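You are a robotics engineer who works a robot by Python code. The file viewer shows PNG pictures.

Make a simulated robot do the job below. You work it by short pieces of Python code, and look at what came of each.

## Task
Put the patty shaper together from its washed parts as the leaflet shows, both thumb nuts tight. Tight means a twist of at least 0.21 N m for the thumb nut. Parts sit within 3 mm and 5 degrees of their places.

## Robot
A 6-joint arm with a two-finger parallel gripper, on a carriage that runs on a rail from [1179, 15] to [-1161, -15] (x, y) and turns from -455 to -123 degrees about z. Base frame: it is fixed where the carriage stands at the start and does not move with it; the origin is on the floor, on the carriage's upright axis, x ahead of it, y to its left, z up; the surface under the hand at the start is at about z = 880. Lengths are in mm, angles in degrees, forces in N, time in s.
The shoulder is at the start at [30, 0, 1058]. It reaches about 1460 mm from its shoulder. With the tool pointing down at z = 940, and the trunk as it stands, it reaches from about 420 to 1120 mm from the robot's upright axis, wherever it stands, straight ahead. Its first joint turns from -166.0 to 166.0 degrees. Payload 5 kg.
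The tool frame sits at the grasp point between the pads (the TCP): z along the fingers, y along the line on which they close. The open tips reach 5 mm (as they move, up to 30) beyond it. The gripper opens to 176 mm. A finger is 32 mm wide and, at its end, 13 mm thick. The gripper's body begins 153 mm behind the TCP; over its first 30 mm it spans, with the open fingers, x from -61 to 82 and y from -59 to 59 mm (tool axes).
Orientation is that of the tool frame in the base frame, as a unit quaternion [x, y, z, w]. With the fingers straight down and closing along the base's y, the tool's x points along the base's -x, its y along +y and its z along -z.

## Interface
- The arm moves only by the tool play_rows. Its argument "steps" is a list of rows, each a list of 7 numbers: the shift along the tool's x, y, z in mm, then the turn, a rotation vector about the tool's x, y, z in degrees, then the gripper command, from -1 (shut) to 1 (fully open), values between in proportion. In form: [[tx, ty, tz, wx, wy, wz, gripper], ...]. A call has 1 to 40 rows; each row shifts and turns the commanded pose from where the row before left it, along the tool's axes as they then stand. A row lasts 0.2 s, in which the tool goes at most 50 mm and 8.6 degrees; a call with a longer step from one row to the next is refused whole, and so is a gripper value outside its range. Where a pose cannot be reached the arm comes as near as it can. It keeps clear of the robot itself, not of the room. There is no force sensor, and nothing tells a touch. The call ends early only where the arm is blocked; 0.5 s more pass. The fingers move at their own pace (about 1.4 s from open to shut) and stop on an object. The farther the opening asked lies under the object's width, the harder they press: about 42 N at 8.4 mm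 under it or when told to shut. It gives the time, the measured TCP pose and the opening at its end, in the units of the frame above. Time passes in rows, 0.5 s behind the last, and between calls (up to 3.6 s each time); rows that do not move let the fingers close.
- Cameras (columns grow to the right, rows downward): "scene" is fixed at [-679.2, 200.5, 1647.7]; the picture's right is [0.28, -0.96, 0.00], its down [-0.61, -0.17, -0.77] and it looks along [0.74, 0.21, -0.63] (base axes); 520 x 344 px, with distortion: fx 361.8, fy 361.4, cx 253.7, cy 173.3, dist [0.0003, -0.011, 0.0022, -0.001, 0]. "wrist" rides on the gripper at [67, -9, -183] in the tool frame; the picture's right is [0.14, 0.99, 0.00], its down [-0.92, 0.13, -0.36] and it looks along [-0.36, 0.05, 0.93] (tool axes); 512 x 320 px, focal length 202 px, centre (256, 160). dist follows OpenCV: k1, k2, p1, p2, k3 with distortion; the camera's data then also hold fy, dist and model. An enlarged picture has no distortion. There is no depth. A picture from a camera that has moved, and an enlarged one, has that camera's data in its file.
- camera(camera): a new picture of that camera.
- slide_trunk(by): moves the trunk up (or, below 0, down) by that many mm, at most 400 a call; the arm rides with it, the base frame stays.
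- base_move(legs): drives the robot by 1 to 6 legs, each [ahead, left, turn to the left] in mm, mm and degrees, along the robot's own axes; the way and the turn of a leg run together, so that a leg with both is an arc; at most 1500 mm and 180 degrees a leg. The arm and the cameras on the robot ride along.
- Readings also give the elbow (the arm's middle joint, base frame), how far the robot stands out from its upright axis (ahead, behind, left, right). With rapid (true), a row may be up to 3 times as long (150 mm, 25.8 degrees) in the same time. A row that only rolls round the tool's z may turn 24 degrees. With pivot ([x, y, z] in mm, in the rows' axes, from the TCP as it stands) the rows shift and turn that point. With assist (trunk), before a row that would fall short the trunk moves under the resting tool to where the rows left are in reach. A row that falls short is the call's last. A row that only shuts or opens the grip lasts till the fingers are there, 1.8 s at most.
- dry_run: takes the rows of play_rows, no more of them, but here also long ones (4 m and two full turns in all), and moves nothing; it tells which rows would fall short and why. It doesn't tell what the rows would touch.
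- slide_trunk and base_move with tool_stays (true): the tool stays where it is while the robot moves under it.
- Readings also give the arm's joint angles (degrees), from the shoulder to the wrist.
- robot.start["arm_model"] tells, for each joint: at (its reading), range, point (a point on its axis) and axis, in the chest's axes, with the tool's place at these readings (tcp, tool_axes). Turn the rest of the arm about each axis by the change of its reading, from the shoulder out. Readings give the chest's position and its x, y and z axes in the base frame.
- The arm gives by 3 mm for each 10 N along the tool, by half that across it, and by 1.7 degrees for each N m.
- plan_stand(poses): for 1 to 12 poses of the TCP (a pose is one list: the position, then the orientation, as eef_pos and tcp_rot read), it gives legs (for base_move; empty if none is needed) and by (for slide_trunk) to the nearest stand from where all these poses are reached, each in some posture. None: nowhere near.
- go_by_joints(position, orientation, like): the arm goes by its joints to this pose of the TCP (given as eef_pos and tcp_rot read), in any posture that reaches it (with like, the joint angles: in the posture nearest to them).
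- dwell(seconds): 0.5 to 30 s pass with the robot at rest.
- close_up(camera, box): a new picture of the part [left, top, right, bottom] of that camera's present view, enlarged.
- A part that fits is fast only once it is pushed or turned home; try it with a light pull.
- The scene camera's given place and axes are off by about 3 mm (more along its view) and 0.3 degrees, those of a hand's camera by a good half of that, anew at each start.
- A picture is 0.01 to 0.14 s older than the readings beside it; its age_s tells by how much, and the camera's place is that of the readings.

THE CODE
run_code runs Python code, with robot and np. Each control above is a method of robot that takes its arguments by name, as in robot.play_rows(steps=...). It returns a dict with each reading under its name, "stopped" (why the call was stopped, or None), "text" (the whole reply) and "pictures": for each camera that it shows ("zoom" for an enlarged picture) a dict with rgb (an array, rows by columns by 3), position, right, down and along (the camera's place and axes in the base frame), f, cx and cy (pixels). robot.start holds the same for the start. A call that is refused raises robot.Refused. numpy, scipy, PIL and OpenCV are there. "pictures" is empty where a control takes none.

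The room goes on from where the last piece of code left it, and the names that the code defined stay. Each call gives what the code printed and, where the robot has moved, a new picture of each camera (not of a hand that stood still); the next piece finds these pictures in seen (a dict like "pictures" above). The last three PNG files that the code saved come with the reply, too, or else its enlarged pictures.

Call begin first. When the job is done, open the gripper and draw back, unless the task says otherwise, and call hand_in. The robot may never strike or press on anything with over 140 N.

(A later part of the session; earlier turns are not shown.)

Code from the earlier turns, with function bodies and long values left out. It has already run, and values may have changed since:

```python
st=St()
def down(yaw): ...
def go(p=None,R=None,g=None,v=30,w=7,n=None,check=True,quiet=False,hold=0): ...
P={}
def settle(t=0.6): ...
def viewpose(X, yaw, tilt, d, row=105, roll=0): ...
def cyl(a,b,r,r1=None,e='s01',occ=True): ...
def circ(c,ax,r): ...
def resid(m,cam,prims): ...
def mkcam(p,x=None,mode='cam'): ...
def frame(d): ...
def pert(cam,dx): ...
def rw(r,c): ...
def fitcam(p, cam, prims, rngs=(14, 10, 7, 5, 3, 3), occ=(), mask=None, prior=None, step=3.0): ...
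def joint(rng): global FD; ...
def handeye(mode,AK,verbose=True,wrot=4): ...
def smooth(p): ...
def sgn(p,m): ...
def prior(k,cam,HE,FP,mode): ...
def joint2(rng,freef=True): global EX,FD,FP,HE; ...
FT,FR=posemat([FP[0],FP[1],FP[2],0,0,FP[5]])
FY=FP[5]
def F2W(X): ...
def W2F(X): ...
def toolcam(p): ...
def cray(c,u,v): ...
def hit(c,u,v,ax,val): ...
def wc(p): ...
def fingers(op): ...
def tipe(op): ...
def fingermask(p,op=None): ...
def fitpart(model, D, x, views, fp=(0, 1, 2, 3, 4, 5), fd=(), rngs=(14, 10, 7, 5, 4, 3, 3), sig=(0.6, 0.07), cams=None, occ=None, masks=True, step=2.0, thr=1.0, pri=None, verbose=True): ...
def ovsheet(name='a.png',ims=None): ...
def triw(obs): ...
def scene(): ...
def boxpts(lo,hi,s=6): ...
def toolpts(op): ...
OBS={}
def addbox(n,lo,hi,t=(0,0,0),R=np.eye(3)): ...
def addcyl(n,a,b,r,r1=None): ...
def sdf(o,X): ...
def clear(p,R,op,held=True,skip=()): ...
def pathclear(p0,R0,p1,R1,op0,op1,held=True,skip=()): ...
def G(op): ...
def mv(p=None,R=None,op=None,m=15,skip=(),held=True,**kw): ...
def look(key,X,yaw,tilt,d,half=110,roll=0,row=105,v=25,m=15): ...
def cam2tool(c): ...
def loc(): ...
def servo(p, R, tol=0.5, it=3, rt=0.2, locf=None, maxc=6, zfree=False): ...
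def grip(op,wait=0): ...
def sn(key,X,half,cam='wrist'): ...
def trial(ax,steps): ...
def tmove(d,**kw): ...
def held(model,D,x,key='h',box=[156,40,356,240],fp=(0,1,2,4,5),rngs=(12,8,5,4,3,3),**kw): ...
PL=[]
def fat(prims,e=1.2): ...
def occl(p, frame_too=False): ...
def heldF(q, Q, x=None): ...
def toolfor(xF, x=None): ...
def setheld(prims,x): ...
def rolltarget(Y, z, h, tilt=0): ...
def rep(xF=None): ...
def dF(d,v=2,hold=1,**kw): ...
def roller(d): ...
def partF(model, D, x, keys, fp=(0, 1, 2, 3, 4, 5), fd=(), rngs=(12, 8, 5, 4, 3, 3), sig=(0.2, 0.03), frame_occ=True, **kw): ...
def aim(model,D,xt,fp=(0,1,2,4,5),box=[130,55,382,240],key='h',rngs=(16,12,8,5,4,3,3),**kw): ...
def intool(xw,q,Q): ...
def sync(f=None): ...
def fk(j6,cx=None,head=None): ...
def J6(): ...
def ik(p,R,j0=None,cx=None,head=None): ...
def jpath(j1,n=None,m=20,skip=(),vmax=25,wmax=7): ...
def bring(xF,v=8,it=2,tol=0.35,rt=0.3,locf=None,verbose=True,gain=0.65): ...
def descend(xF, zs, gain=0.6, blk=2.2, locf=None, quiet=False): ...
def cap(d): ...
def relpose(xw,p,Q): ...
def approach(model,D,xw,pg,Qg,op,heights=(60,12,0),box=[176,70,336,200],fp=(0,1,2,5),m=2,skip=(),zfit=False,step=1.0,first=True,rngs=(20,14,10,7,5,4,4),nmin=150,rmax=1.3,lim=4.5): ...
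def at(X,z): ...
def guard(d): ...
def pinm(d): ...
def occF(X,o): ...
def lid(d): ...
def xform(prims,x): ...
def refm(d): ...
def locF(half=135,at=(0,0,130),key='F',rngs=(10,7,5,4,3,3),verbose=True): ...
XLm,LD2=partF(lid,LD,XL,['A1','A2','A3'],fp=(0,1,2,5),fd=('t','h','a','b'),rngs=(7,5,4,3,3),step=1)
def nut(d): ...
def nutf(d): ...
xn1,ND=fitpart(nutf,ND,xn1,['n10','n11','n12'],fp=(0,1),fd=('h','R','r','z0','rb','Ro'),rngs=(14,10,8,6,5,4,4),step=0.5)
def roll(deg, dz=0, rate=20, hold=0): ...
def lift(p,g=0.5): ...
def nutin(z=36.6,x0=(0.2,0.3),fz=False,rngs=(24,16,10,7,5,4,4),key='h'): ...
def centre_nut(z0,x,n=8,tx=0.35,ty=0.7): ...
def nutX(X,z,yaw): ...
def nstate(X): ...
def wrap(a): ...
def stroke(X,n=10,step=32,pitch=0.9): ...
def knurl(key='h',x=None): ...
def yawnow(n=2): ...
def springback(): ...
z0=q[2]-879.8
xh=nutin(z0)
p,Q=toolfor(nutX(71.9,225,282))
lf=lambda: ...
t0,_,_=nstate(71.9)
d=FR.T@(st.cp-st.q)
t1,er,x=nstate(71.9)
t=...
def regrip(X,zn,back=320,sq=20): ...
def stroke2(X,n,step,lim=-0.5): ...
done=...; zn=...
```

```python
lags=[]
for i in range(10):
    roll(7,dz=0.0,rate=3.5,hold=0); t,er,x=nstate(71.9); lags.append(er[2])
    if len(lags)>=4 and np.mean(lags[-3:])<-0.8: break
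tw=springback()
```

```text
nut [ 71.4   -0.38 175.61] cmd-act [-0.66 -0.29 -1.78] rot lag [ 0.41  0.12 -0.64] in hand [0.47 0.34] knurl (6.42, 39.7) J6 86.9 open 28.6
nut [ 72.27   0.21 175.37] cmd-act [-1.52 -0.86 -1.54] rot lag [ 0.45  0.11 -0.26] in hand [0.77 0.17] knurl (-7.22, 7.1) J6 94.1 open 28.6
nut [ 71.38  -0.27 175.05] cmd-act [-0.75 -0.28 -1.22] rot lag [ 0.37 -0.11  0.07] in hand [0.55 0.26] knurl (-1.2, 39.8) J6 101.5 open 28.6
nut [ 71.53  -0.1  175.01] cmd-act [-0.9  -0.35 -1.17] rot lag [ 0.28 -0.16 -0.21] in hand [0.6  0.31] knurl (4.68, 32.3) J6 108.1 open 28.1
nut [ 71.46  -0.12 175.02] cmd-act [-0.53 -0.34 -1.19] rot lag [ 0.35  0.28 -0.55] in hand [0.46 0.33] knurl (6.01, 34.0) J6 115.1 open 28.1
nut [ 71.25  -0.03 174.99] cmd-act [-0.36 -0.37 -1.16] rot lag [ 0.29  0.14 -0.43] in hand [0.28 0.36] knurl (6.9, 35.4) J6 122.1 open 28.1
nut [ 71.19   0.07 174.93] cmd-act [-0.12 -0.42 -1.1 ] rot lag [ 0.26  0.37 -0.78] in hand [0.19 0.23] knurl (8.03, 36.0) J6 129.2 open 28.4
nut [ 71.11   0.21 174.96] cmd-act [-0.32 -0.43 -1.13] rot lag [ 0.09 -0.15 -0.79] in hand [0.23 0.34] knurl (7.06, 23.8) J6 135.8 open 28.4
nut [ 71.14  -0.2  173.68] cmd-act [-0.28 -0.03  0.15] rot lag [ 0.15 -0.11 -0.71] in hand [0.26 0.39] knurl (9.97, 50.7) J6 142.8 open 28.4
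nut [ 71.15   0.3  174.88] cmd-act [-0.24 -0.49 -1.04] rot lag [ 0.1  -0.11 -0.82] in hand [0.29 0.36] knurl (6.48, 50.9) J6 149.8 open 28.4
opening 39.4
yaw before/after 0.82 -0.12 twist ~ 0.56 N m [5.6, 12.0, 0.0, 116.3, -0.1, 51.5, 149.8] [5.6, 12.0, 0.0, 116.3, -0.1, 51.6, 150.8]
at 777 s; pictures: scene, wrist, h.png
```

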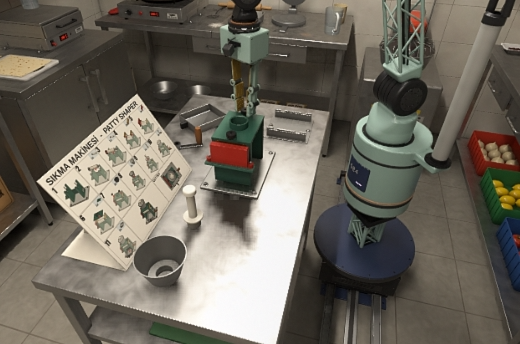

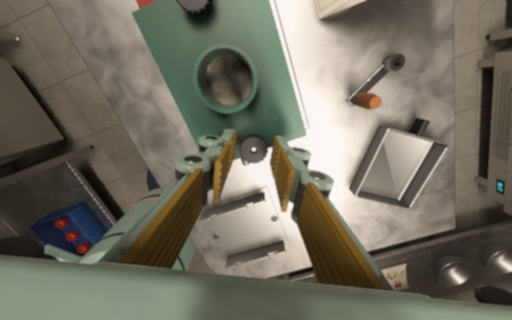

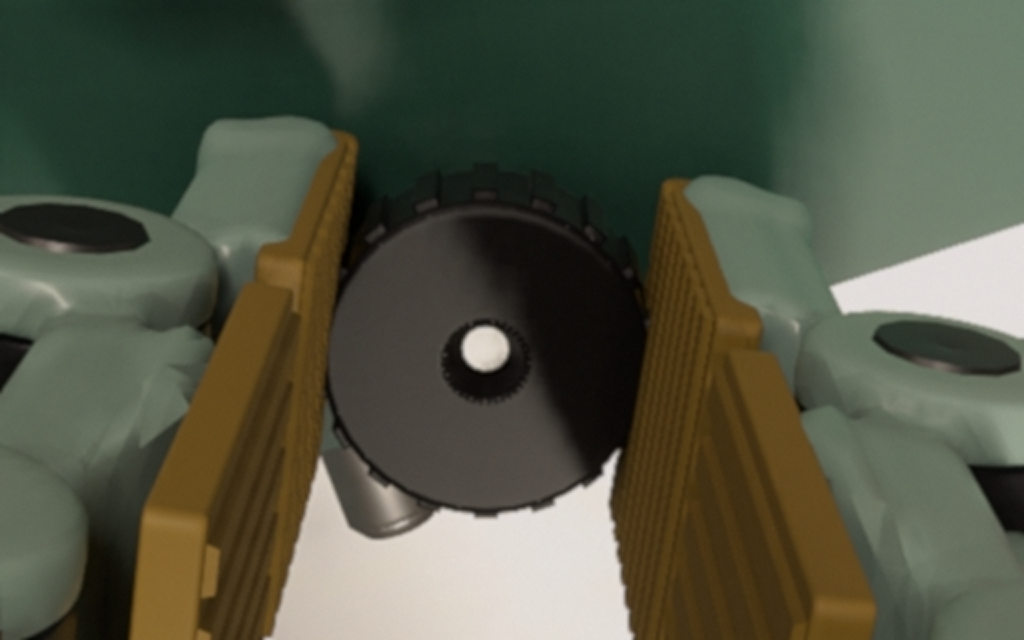

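```python
st.hp=None; st.held=None; sync(lf)
dF([0,0,30],v=8); dF([0,0,30],v=20)
addcyl('nutB',F2W([71.9,0,173]),F2W([71.9,0,194]),15.2)
PL[-1]=(nutf(ND),[71.9,0,173.9,0,0,0])
Q=down(FY+60); p=F2W([-71.9,0,174+36.4])-Q.apply([0.25,0.33,0])
mv(p+[0,0,60],Q,quiet=True,hold=2); lf=lambda:locF(at=(-50,0,165),half=125,verbose=False)
st.hp=(nutf(ND),np.array([0.25,0.33,96.4,180,0,0.])); sync(lf)
go(p+[0,0,22],Q,v=10,hold=2,quiet=True); st.hp[1][2]=58.4; q,_=lf(); print(q-p)
go(st.cp+(p-q),v=5,hold=2,quiet=True); st.hp[1][2]=36.4
regrip(-71.9,174.0,back=1,sq=16); nstate(-71.9)
for i in range(3):
    roll(4,dz=0.0,rate=2,hold=0); t,er,x=nstate(-71.9)
springback()
```

```text
[ 1.06 -0.34 21.15]
opening 39.4
opening 28.9
regripped, off [0.14 0.45 0.37]
nut [-71.64   0.32 174.1 ] cmd-act [-0.11  0.14 -0.1 ] rot lag [-0.01  0.   -0.02] in hand [0.71 0.41] knurl (-3.97, 11.2) J6 72.6 open 28.9
nut [-71.77   0.02 173.92] cmd-act [0.03 0.5  0.08] rot lag [-0.06  0.03 -0.76] in hand [0.28 0.48] knurl (-2.26, 12.4) J6 75.7 open 28.9
nut [-72.13  -0.13 173.96] cmd-act [0.35 0.71 0.04] rot lag [-0.12 -0.03 -0.92] in hand [0.06 0.46] knurl (0.97, 13.3) J6 79.6 open 28.9
nut [-72.11  -0.07 173.98] cmd-act [0.31 0.58 0.02] rot lag [ 0.03 -0.07 -0.96] in hand [0.15 0.48] knurl (4.38, 11.8) J6 83.5 open 28.9
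opening 38.9
yaw before/after 0.96 0.33 twist ~ 0.37 N m [-5.0, 18.9, 0.0, 105.8, -0.3, 55.3, 83.5] [-5.0, 18.9, 0.0, 105.8, -0.3, 55.3, 84.1]
at 791 s; pictures: scene, wrist, h.png
```

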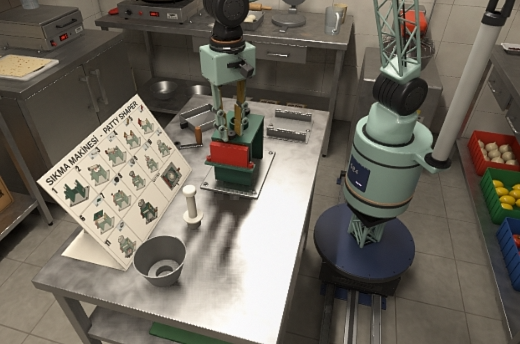

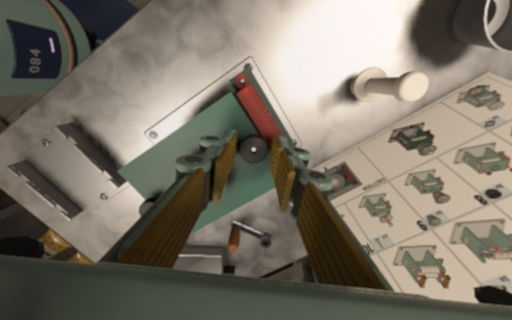

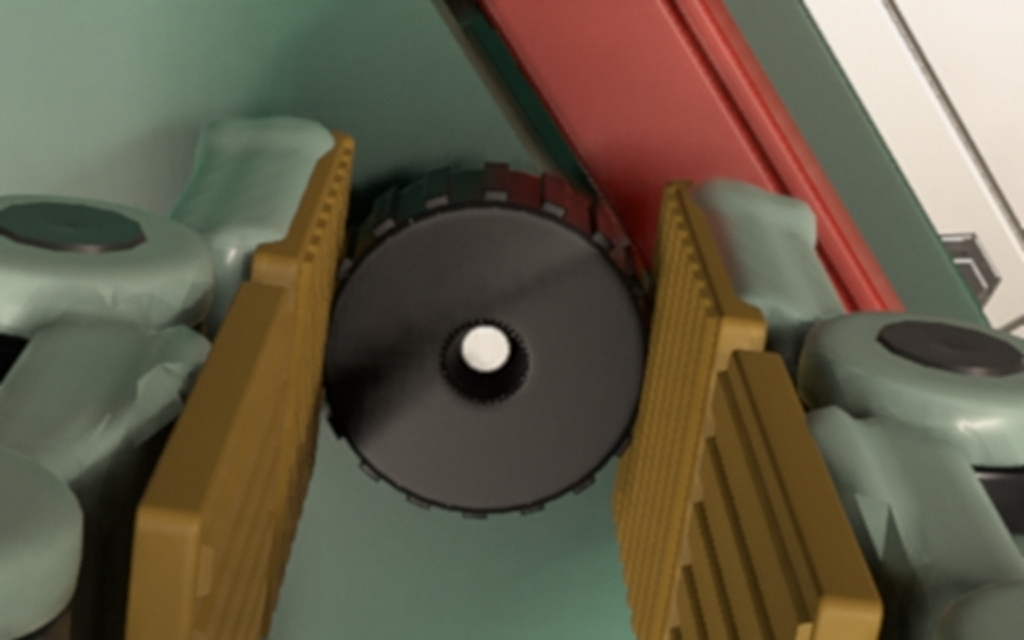

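```python
st.hp=None; st.held=None; sync(lf)
dF([0,0,30],v=8); dF([0,0,60],v=20)
PL.append((nutf(ND),[-71.9,0,173.9,0,0,0]))
mv([-50,450,1180],down(110),op=176,quiet=True); sync()
HO=np.array([-224,571,930.]); PU=np.array([-32,568,940.])
look('p0',PU,90,35,380,half=75)
look('h0',HO,90,5,370,half=75)
look('h1',HO,110,45,360,half=75)
```

```text
t 798.4 p [ -37.2  477.8 1115.4] err [-1.63 -0.93 -0.02] rerr [-0.1, 0.28, 0.17] open 175.3 J [-29.8, 23.5, 0.0, 103.4, -45.2, 48.5, 98.1] stop None
t 801.4 p [-229.   581.5 1116.5] err [-1.28 -1.8  -0.24] rerr [0.11, 0.4, 0.1] open 175.3 J [-19.5, 49.4, 0.0, 45.8, -4.2, 81.8, 58.8] stop None
t 804.1 p [-193.9  470.1 1073.2] err [-1.45 -2.94 -1.46] rerr [-0.06, 0.28, -0.05] open 175.3 J [-34.6, 32.0, 0.0, 99.3, -66.0, 38.4, 104.3] stop None
at 804 s; pictures: scene, wrist, p0.png, h0.png, h1.png
```

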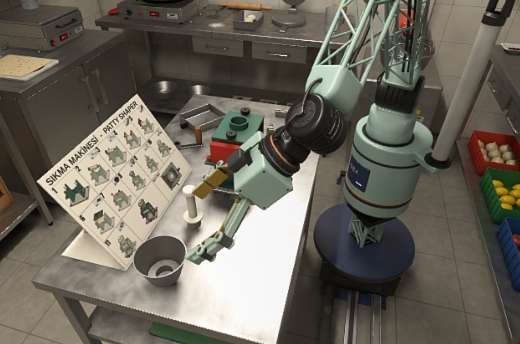

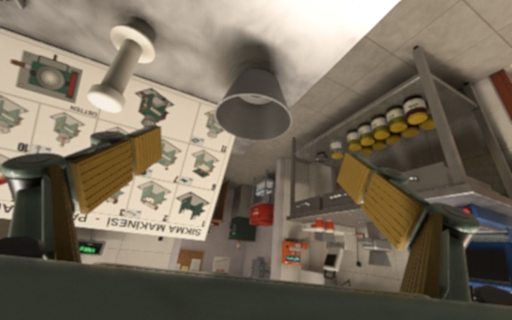

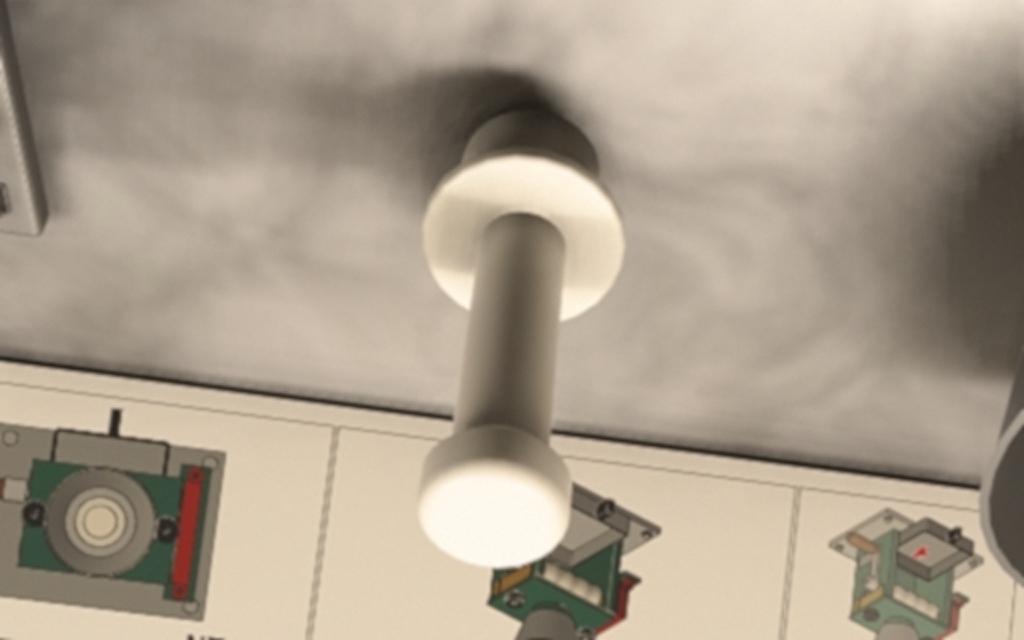

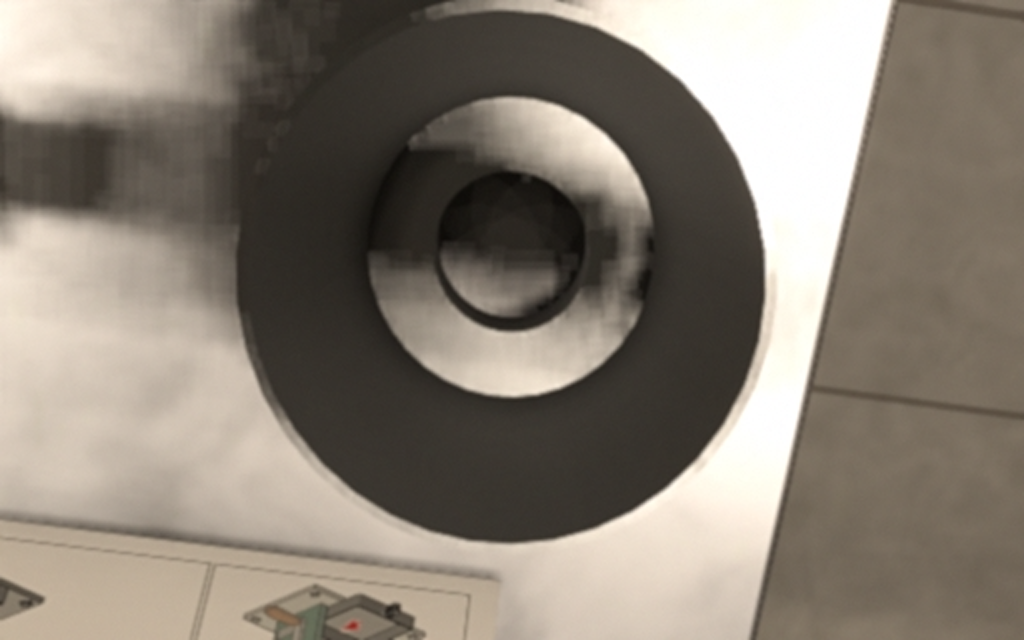

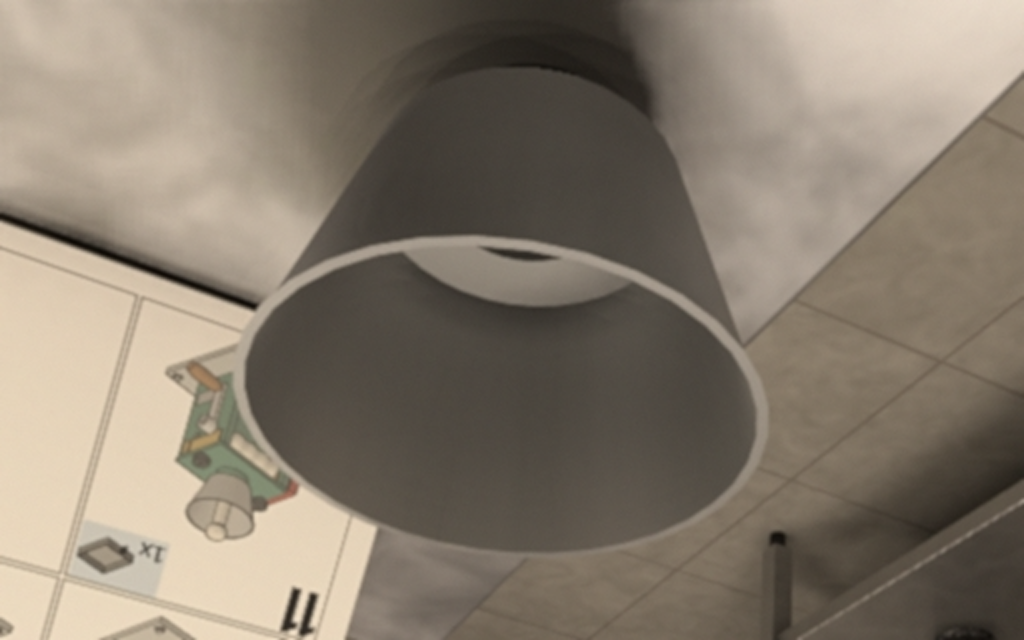

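```python
a,e=triw([('h0',502,280),('h1',500,393)]); print(a,e)
def hopper(d):
    g=type('G',(),d)
    return [circ((0,0,g.H),(0,0,1),g.R),circ((0,0,g.H),(0,0,1),g.Ri),cyl((0,0,g.z0),(0,0,g.H),g.rb,g.R,e='s',occ=False)]
def hopperI(d):
    g=type('G',(),d)
    return [circ((0,0,g.H),(0,0,1),g.Ri),circ((0,0,g.zf),(0,0,1),g.rf),circ((0,0,g.zf),(0,0,1),g.rh)]
HD=dict(H=a[2]-879.8,R=60.,Ri=57.5,z0=16.,rb=40.,zf=19.,rf=38.,rh=19.)
xhp,HD=fitpart(hopper,HD,[a[0],a[1],879.8,0,0,0],['h0','h1'],fp=(0,1),fd=('H','R','Ri','rb'),rngs=(20,14,10,8,6,5,4,4),step=0.7); o=st.ov
c=wc(P['h1'])
for z in (10,14,18,22): print(z,np.linalg.norm(hit(c,520,66,2,879.8+z)[:2]-xhp[:2]),np.linalg.norm(hit(c,540,306,2,879.8+z)[:2]-xhp[:2]),np.linalg.norm(hit(c,535,260,2,879.8+z)[:2]-xhp[:2]),np.linalg.norm(hit(wc(P['h0']),511,397,2,879.8+z)[:2]-xhp[:2]),np.linalg.norm(hit(wc(P['h0']),511,330,2,879.8+z)[:2]-xhp[:2]))
ovsheet()
```

```text
[-221.57  555.69  963.39] [0.55, 0.55]
fit [-222.97  558.23  879.8     0.      0.      0.  ] {'H': 87.6, 'R': 59.3, 'Ri': 59.3, 'rb': 37.4} res 0.33 216 sd [0.47 0.7 ]
10 29.69167104815249 55.21489112318911 35.9785427695657 42.590827841915065 23.276004882746662
14 33.22050130026867 50.37718652689374 31.423254909020937 41.59386573670668 22.47269479155981
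18 36.762919905743345 45.54639219169859 26.876967542876713 40.59702662927432 21.669656498814426
22 40.31534508963737 40.72496727671358 22.34517499354366 39.60031980810412 20.866921384039475
at 804 s; pictures: a.png
```

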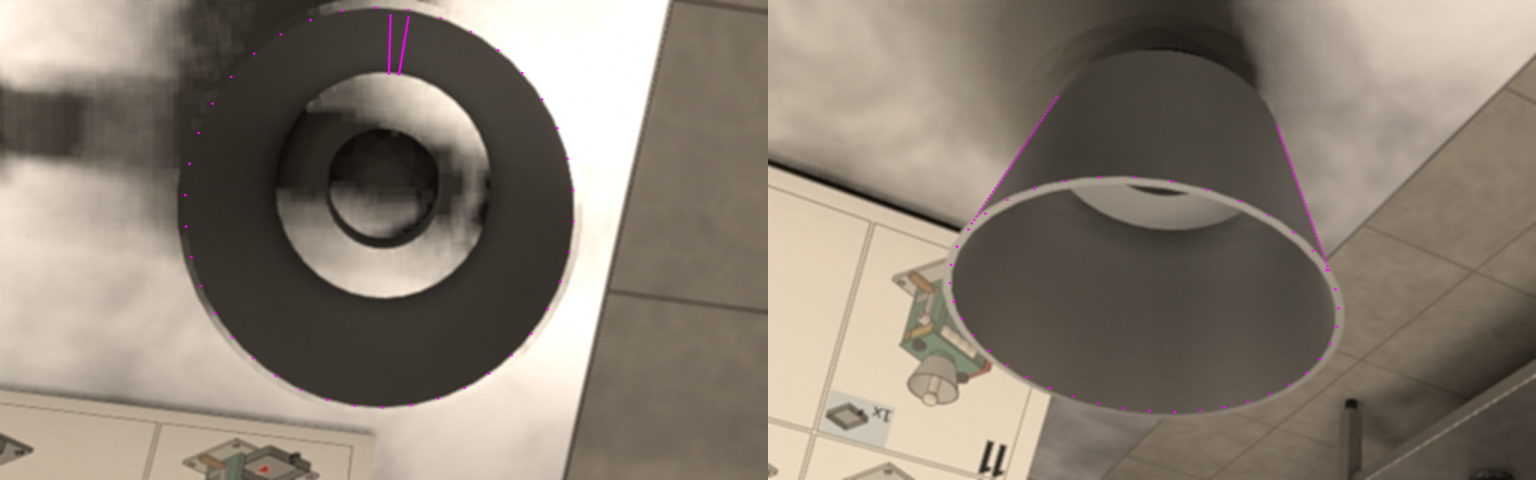

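```python
def hopperI(d):
    g=type('G',(),d)
    return [circ((0,0,g.H),(0,0,1),g.Ri),circ((0,0,g.zf),(0,0,1),g.rf),circ((0,0,g.zf),(0,0,1),g.rh)]
def hopperO(d):
    g=type('G',(),d); zs=np.linspace(g.z0,g.H,6); rs=np.linspace(g.rb,g.R,6)
    return [cyl((0,0,zs[i]),(0,0,zs[i+1]),rs[i],rs[i+1]) for i in range(5)]+[cyl((0,0,0),(0,0,g.z0),23.5)]
def occH(X,o):
    # inner points are seen only through the rim's opening
    t=(879.8+HD['H']-X[:,2])/(o[2]-X[:,2]); Y=X+(o-X)*t[:,None]
    return np.linalg.norm(Y[:,:2]-xhp[:2],axis=1)>HD['Ri']+0.8
HD.update(R=61.5,Ri=59.3,zf=23.,rf=39.5,rh=20.6,z0=20.,rb=40.)
xhp,HD=fitpart(hopperI,HD,xhp,['h0','h1'],fp=(0,1),fd=('H','Ri','zf','rf','rh'),rngs=(10,8,6,5,4,4),step=0.7,occ=occH); ovsheet()
OBS.pop('hopper'); addcyl('hopper',(*xhp[:2],880),(*xhp[:2],968),35,62)
Qg=down(90); pg=np.r_[xhp[:2],879.8+HD['H']+4]-Qg.apply([0.2,0.3,0])
print([(k,round(d,1)) for k,d in sorted(clear(pg,Qg,142).items(),key=lambda a:a[1])[:4]])
mv(pg+[0,-20,150],Qg,op=142,hold=2,quiet=True); sync()
HB=dict(box=[146,60,366,220],step=0.7)
x,xt=approach(hopperI,HD,xhp,pg,Qg,142,heights=(80,30,0),skip=('hopper',),m=5,fp=(0,1),nmin=50,rmax=1.6,**HB)
x=aim(hopperI,HD,xt,fp=(0,1,2),rngs=(12,8,5,4,3,3),**HB); ovsheet('h.png'); print(xt)
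```

```text
fit [-223.05  558.44  879.8     0.      0.      0.  ] {'H': 87.7, 'Ri': 59.2, 'zf': 22.7, 'rf': 39.0, 'rh': 20.9} res 0.44 164 sd [0.49 0.71]
[('hopper', 8.9), ('pusher', 58.8), ('table', 75.5), ('leaflet', 115.4)]
h 80 part off [ 0.   -2.71 -0.12] rot [ 0.19 -0.13 -0.07] [  0.4 111. ] vs expected [-0.01  0.28  0.  ]
h 30 part off [-1.09  2.14  1.01] rot [-0.29  0.07 -0.13] [  0.56 111.  ] vs expected [-0.89 -0.5   0.  ]
h 0 part off [ 1.87  0.5  -0.39] rot [-0.3   0.06 -0.05] [  0.73 116.  ] vs expected [-0.78 -0.77  0.  ]
fit [  0.92   0.91  89.91 180.     0.   -90.  ] {} res 0.61 105 sd [0.13 0.09 0.31]
[  0.2    0.3   91.73 180.     0.   -90.  ]
at 812 s; pictures: scene, wrist, a.png, h.png
```

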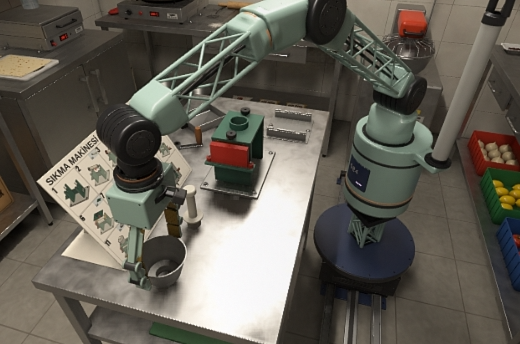

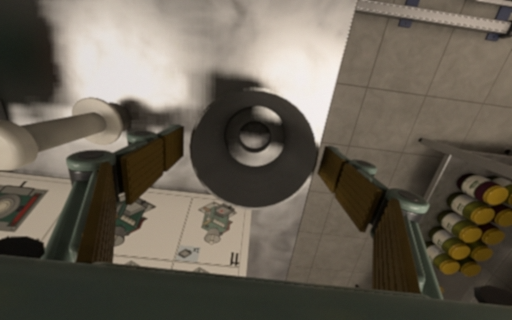

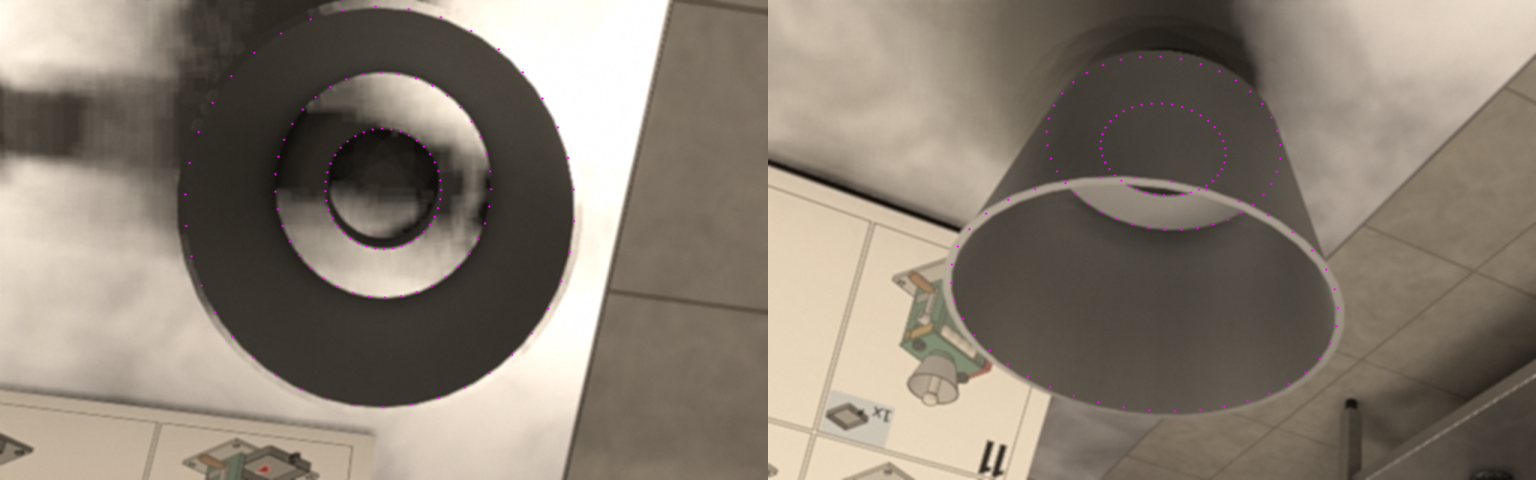

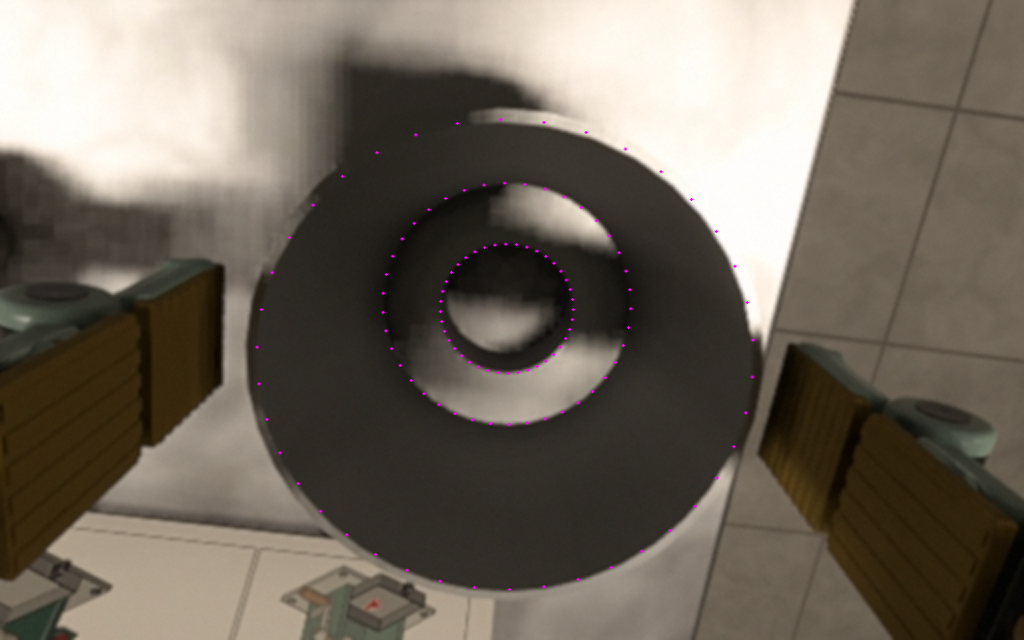

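```python
tmove([0.5,0.4,0],n=1,hold=1,quiet=True)
grip(111,2); go(st.cp+[0,0,15],v=5,quiet=True); go(st.cp+[0,-40,110],v=15,hold=2,quiet=True)
HB=dict(box=[166,78,346,212],step=0.4)
hh=aim(hopperI,HD,[0.3,0.3,91,180,0,-90],fp=(0,1,2,3,4),rngs=(12,8,5,4,3,3),**HB); ovsheet('h.png')
sn('s',st.p+[0,0,-45],48,'scene')
```

```text
opening 117.4
fit [ -0.31   0.    91.02 179.37   0.12 -90.  ] {} res 0.49 109 sd [0.16 0.13 0.25 0.13 0.17]
at 817 s; pictures: scene, wrist, h.png, s.png
```

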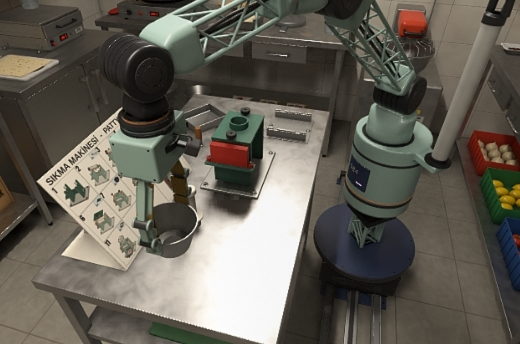

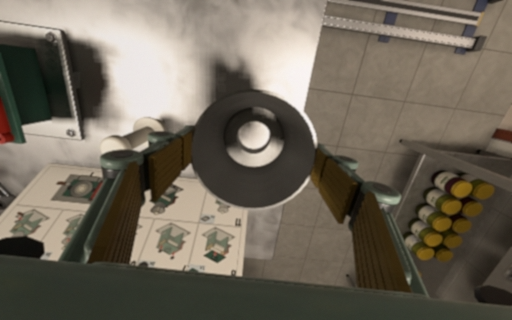

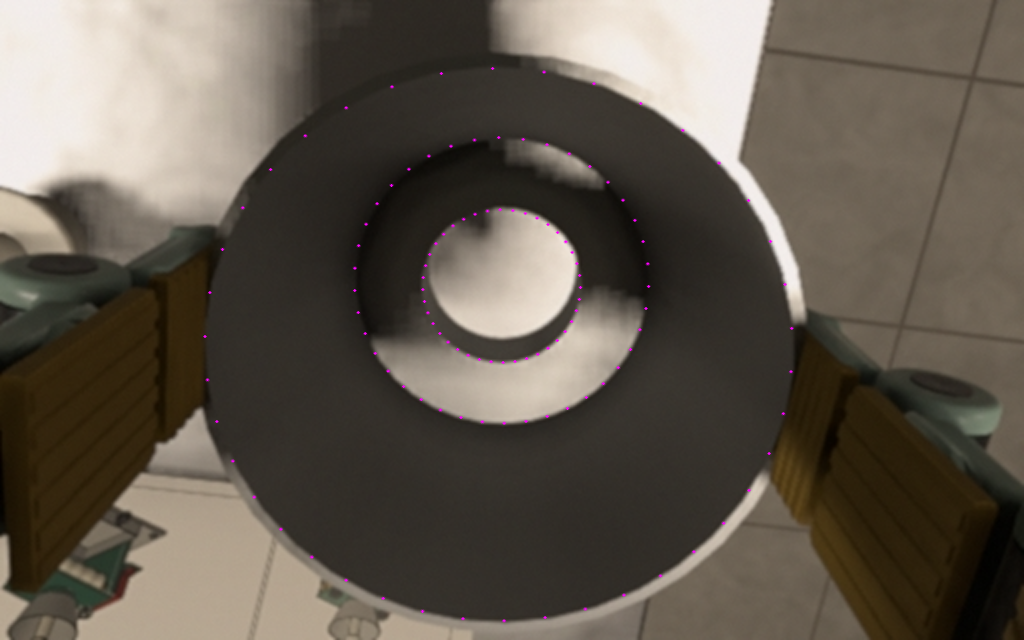

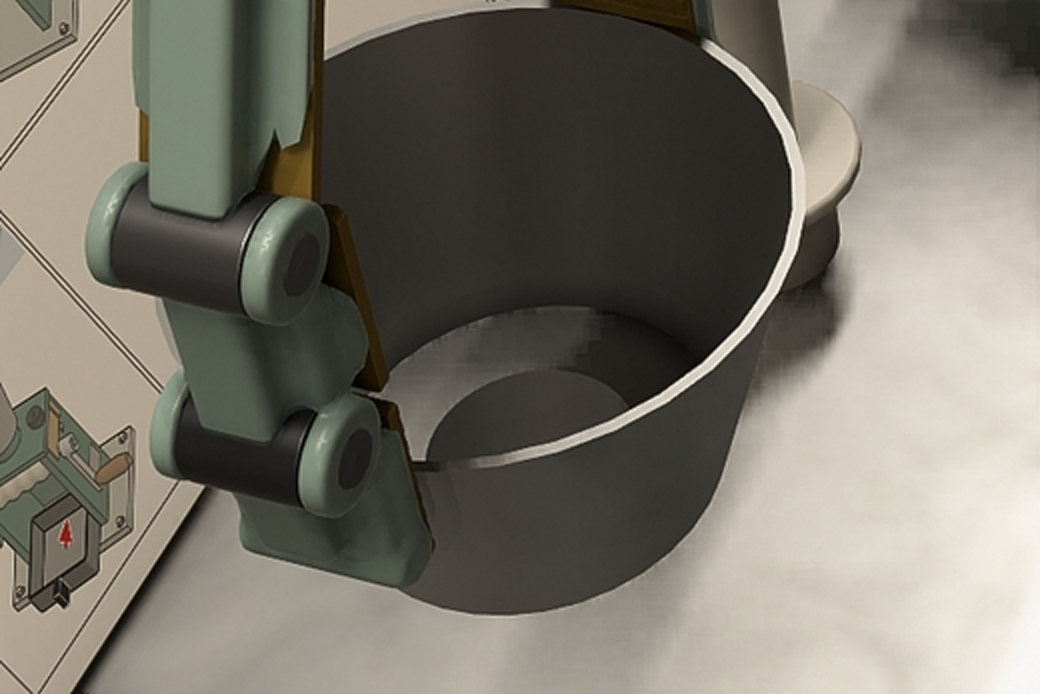

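```python
setheld(hopperO(HD),hh); del OBS['hopper']; sync()
XH=[XLm[0],XLm[1],172.6,0,0,-90]
p,Q=toolfor(at(XH,235)); mv([st.cp[0],st.cp[1],p[2]],quiet=True,v=20); mv(p,Q,hold=2,quiet=True,v=18,w=5); settle()
lf=lambda:locF(at=(-55,0,165),half=110,verbose=False)
hh2=aim(hopperI,HD,hh,fp=(0,1,2,3,4),rngs=(8,5,4,3,3),**HB); setheld(hopperO(HD),(hh+hh2)/2)
sync(lf); print(heldF(st.q,st.Q)[0],st.res)
bring(at(XH,199),it=3,locf=lf); ovsheet()
print(aim(hopperI,HD,hh,fp=(0,1,2,3,4),rngs=(8,5,4,3,3),**HB))
sn('s',F2W([0,0,215]),44,'scene')
```

```text
fit [ -0.46  -0.01  91.37 179.42   0.28 -90.  ] {} res 0.23 112 sd [0.12 0.1  0.19 0.11 0.12]
[ -0.78   0.77 236.78] (0.5018660041919041, 309)
part at [  0.64   1.8  200.02] rot err [ 0.19 -0.16 -0.16] [  0.66 255.  ]
part at [ -0.89   0.38 197.74] rot err [ 0.09 -0.18 -0.1 ] [  0.45 274.  ]
part at [ -0.71  -0.68 198.97] rot err [ 0.08 -0.17 -0.06] [  0.49 271.  ]
fit [ -0.48  -0.01  91.39 179.43   0.28 -90.  ] {} res 0.28 112 sd [0.12 0.1  0.19 0.11 0.12]
[ -0.48  -0.01  91.39 179.43   0.28 -90.  ]
at 828 s; pictures: scene, wrist, a.png, h.png, s.png
```

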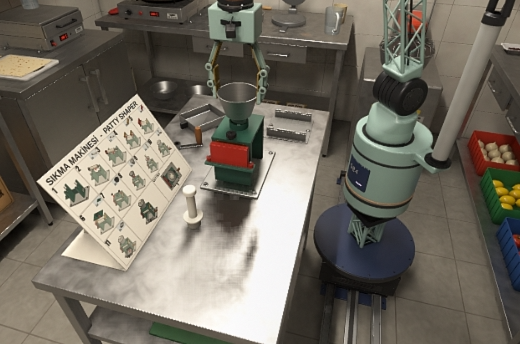

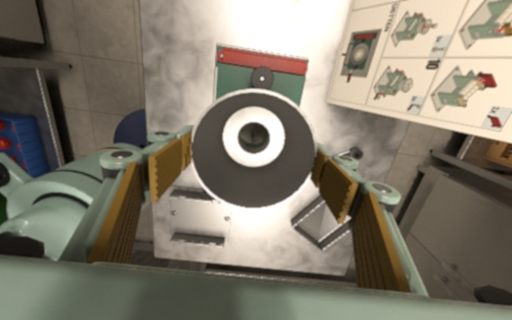

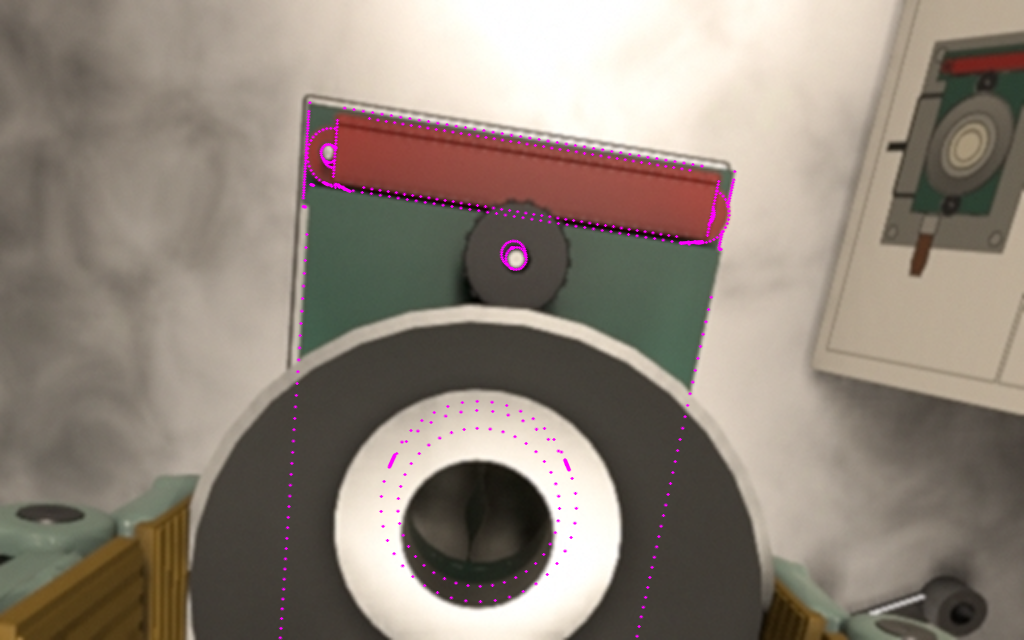

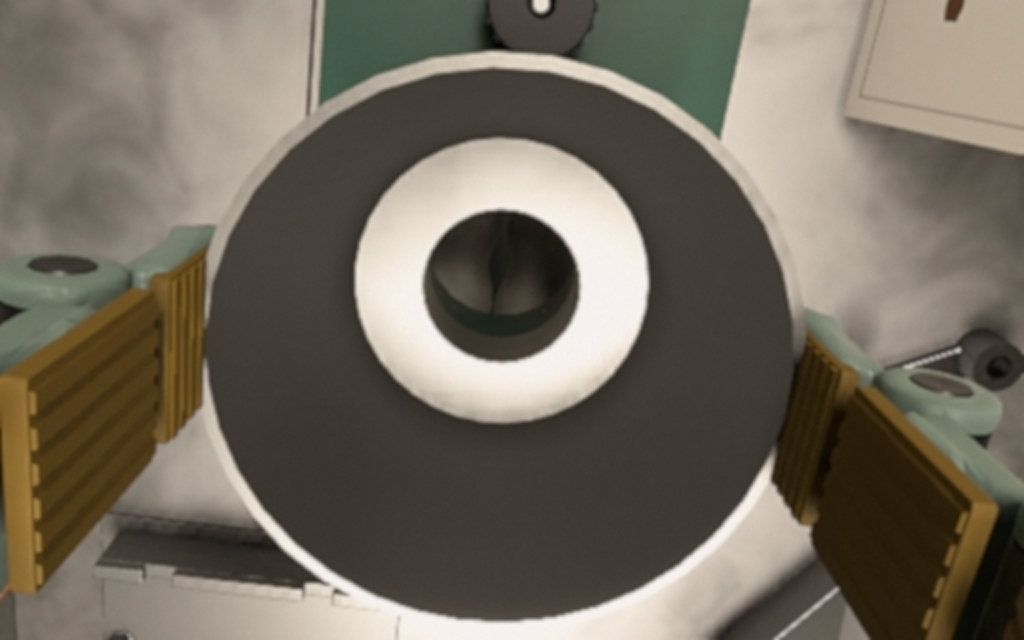

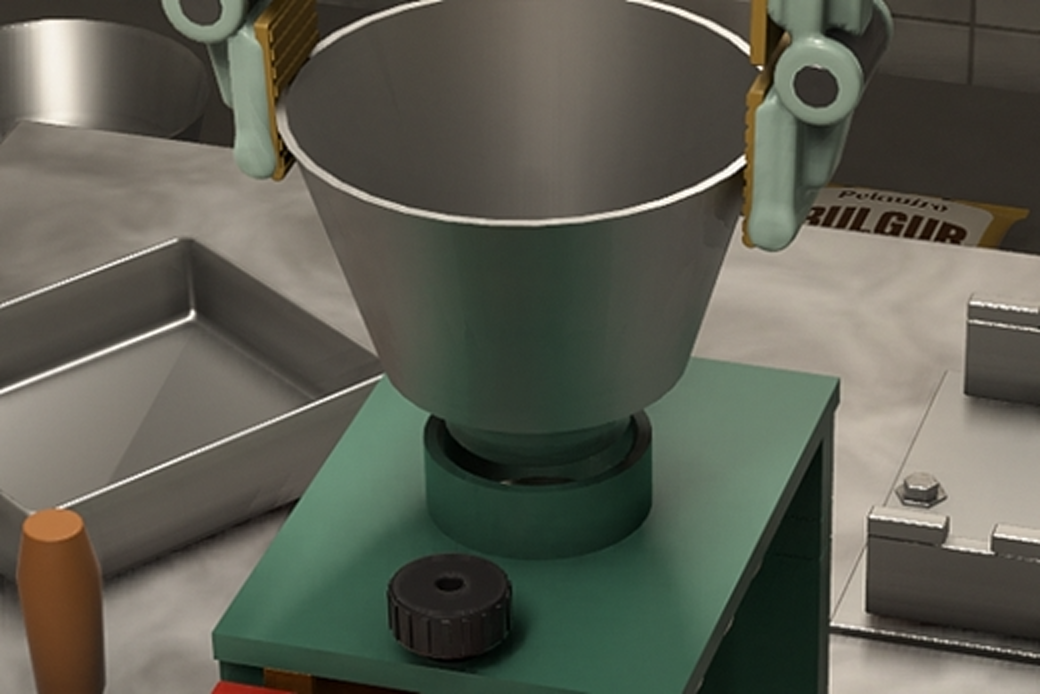

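```python
ok=descend(XH,[195,191,187,183,179,176,174,172,170.5],locf=lf,blk=2.0)
print(aim(hopperI,HD,hh,fp=(0,1,2,3,4),rngs=(8,5,4,3,3),**HB))
sn('s',F2W([0,0,215]),44,'scene')
```

```text
want 195 part at [ -0.63  -1.04 194.99] rot err [ 0.08 -0.2  -0.1 ] [  0.45 262.  ]
want 191 part at [  0.62  -0.98 191.73] rot err [ 0.08 -0.19 -0.1 ] [  0.47 244.  ]
want 187 part at [ -2.66  -0.39 187.17] rot err [ 0.05  0.07 -0.07] [  0.41 262.  ]
want 183 part at [ -2.74  -0.84 183.43] rot err [ 0.05  0.15 -0.11] [  0.79 239.  ]
want 179 part at [ -1.4   -1.   179.78] rot err [ 0.05  0.17 -0.08] [  0.92 243.  ]
want 176 part at [  1.16   0.01 175.25] rot err [ 0.03  0.22 -0.1 ] [  0.76 225.  ]
want 174 part at [ -2.24  -0.63 174.12] rot err [ 0.13  0.15 -0.1 ] [  0.63 244.  ]
want 172 part at [ -1.19  -0.6  173.33] rot err [ 0.05  0.33 -0.16] [  0.66 244.  ]
want 170.5 part at [ -1.03  -0.55 173.42] rot err [ 0.12  0.32 -0.1 ] [  0.7 241. ]
BLOCKED
fit [  0.14  -0.12  91.36 179.03   0.35 -90.  ] {} res 0.24 112 sd [0.12 0.1  0.19 0.11 0.12]
[  0.14  -0.12  91.36 179.03   0.35 -90.  ]
at 835 s; pictures: scene, wrist, h.png, s.png
```

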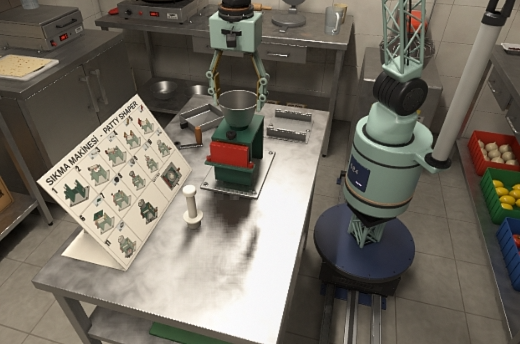

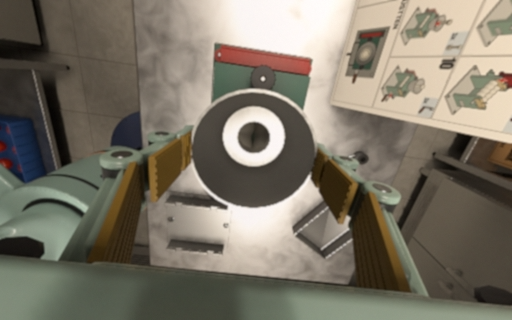

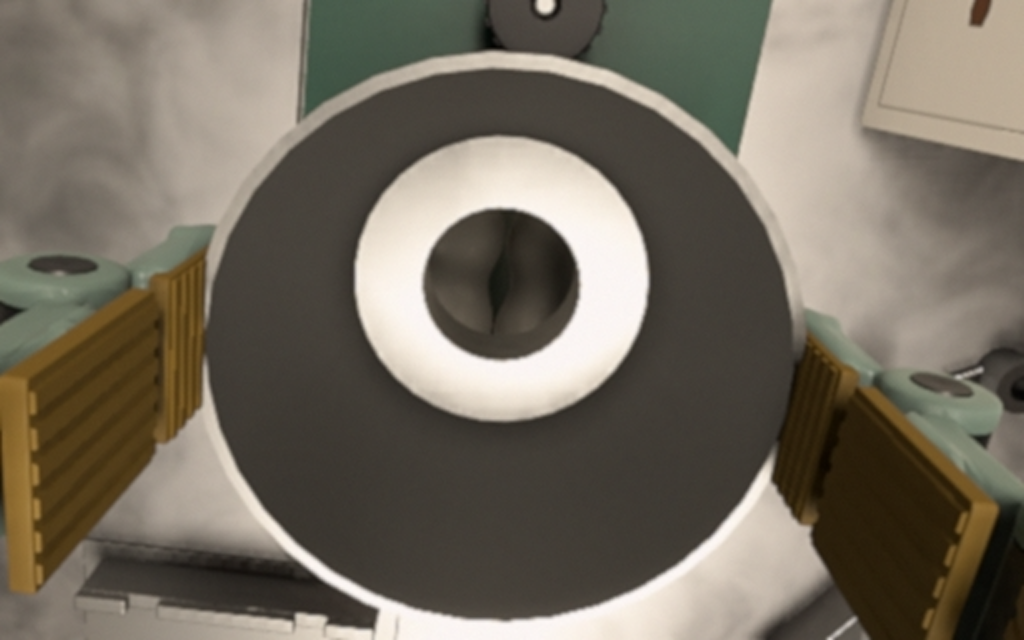

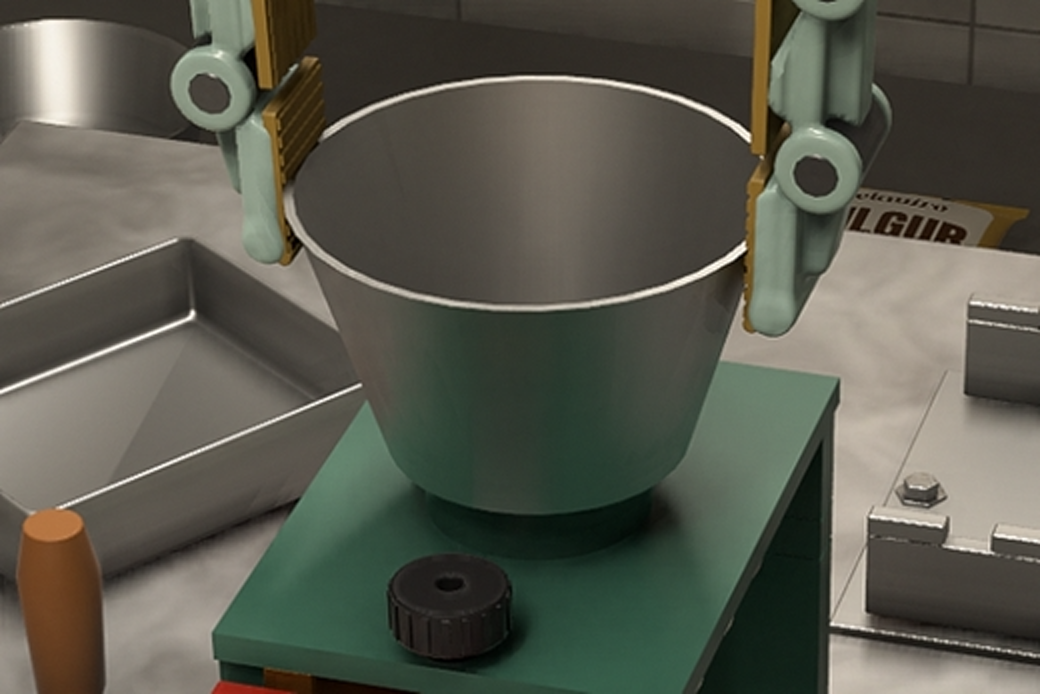

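```python
dF([0,0,-4]); q,Q=lf(); print(heldF(q,Q)[0],FR.T@(st.cp-q)); print(aim(hopperI,HD,hh,fp=(0,1,2,3,4),rngs=(8,5,4,3,3),**HB))
dF([0,0,6.3]); q,Q=lf(); print(heldF(q,Q)[0],FR.T@(st.cp-q))
grip(140,1); st.hp=None; st.held=None
dF([0,0,35],v=8); dF([0,0,40],v=20)
PL.append((hopperO(HD),[XLm[0],XLm[1],173.3,0,0,0])); addcyl('hopperP',F2W([XLm[0],XLm[1],192]),F2W([XLm[0],XLm[1],261.5]),40,62)
mv(op=176,hold=3,quiet=True); sync(); locF(key='A1',at=(0,0,200),half=125)
mv([232,330,1200],down(90),quiet=True)
p,R=viewpose(F2W([0,0,195]),90,62,340,row=125); print(p); mv(p,R,hold=2,quiet=True); settle(); sync(); locF(key='A2',at=(0,0,170),half=135); ovsheet()
sn('b',F2W([0,0,195]),50)
```

```text
[ -0.86  -0.45 171.82] [ 0.01 -1.65 -5.13]
fit [  0.16  -0.22  89.54 179.12   0.42 -90.  ] {} res 0.25 112 sd [0.12 0.1  0.19 0.11 0.12]
[  0.16  -0.22  89.54 179.12   0.42 -90.  ]
[ -0.59  -0.67 171.7 ] [-0.23 -1.45  1.29]
opening 140.2
 locF dv [ 0.6  -0.03  0.51  0.01  0.07  0.02] sd [0.21 0.28 0.46] res [  0.63 288.  ]
[ 232.42  380.64 1149.49]
would fall short: row 8, 9 (row 8: the arm would meet the robot's body; short by 7.0 mm and 6.0 degrees; no clear posture reaches the last pose from here; it does with the tool turned by [-15.0, 0.0, 0.0] degrees about the base axes; with assist the robot looks for a place from which the rows are in reach)
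Traceback (most recent call last):
  File "code113", line 9, in <module>
    p,R=viewpose(F2W([0,0,195]),90,62,340,row=125); print(p); mv(p,R,hold=2,quiet=True); settle(); sync(); locF(key='A2',at=(0,0,170),half=135); ovsheet()
                                                              ~~^^^^^^^^^^^^^^^^^^^^^^^
  File "code7", line 15, in go
    if 'would fall short' in t: print(t); raise RuntimeError('unreachable')
                                          ^^^^^^^^^^^^^^^^^^^^^^^^^^^^^^^^^
RuntimeError: unreachable
at 845 s; pictures: scene, wrist, h.png
```

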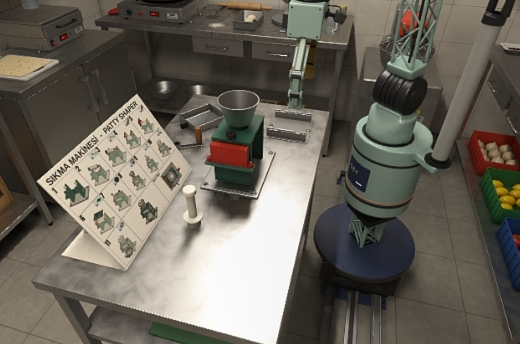

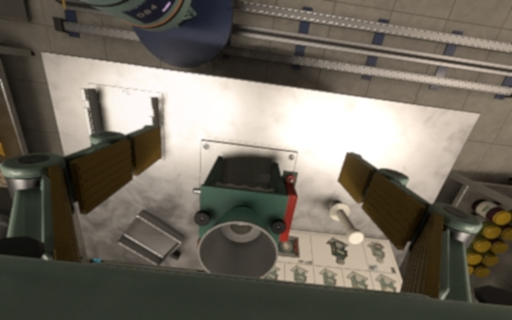

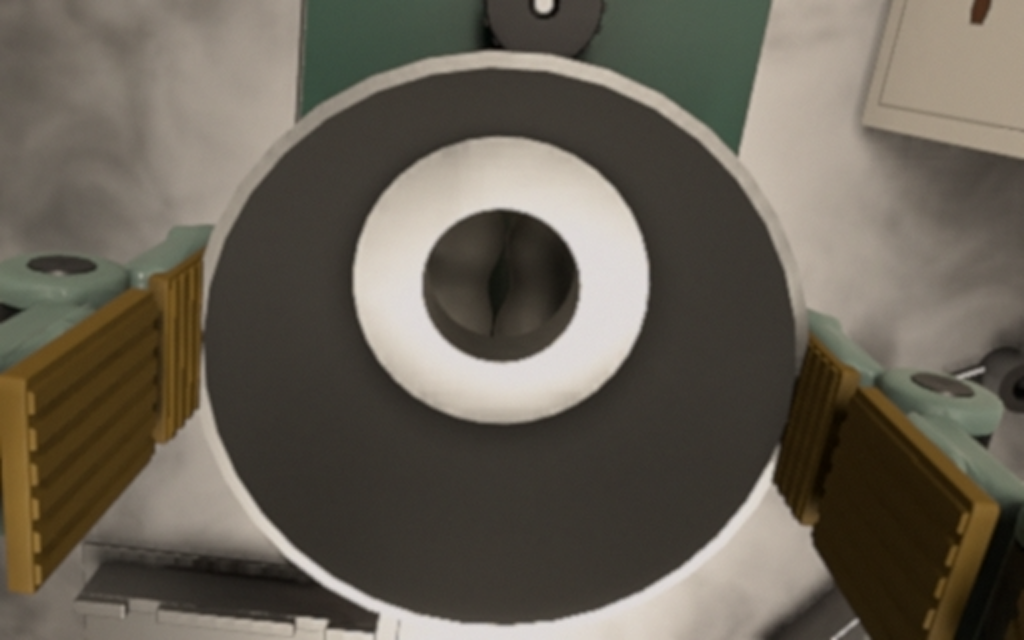

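```python
a=PL.pop(); XHm,_=partF(hopperI,HD,[XLm[0],XLm[1],173.3,0,0,0],['A1'],fp=(0,1,2),rngs=(7,5,4,3,3),step=0.5,frame_occ=False); PL.append(a)
mv([30,400,1200],down(90),quiet=True); sync()
look('p1',PU+[0,0,10],130,30,400,half=75)
look('p2',PU+[0,0,10],50,40,400,half=75)
k,e=triw([('p0',494,515),('p1',500,400),('p2',500,400)]); print(k,e)
```

```text
fit [ -0.72  -1.07 173.35   0.     0.     0.  ] {} res 0.63 120 sd [0.25 0.23 0.43]
t 849.4 p [  17.5  501.7 1148.1] err [-2.87  1.23 -0.62] rerr [0.01, 0.55, 0.22] open 176.3 J [-16.3, 13.6, 0.0, 113.0, -17.4, 24.8, 29.2] stop None
t 853.4 p [-112.9  480.5 1130.4] err [-2.15  1.24 -0.47] rerr [0.19, 0.74, 0.17] open 176.3 J [-33.0, 40.9, 0.0, 70.9, -36.7, 85.7, 120.6] stop None
[-35.57 569.29 990.58] [12.75, 6.09, 7.76]
at 853 s; pictures: scene, wrist, p1.png, p2.png
```

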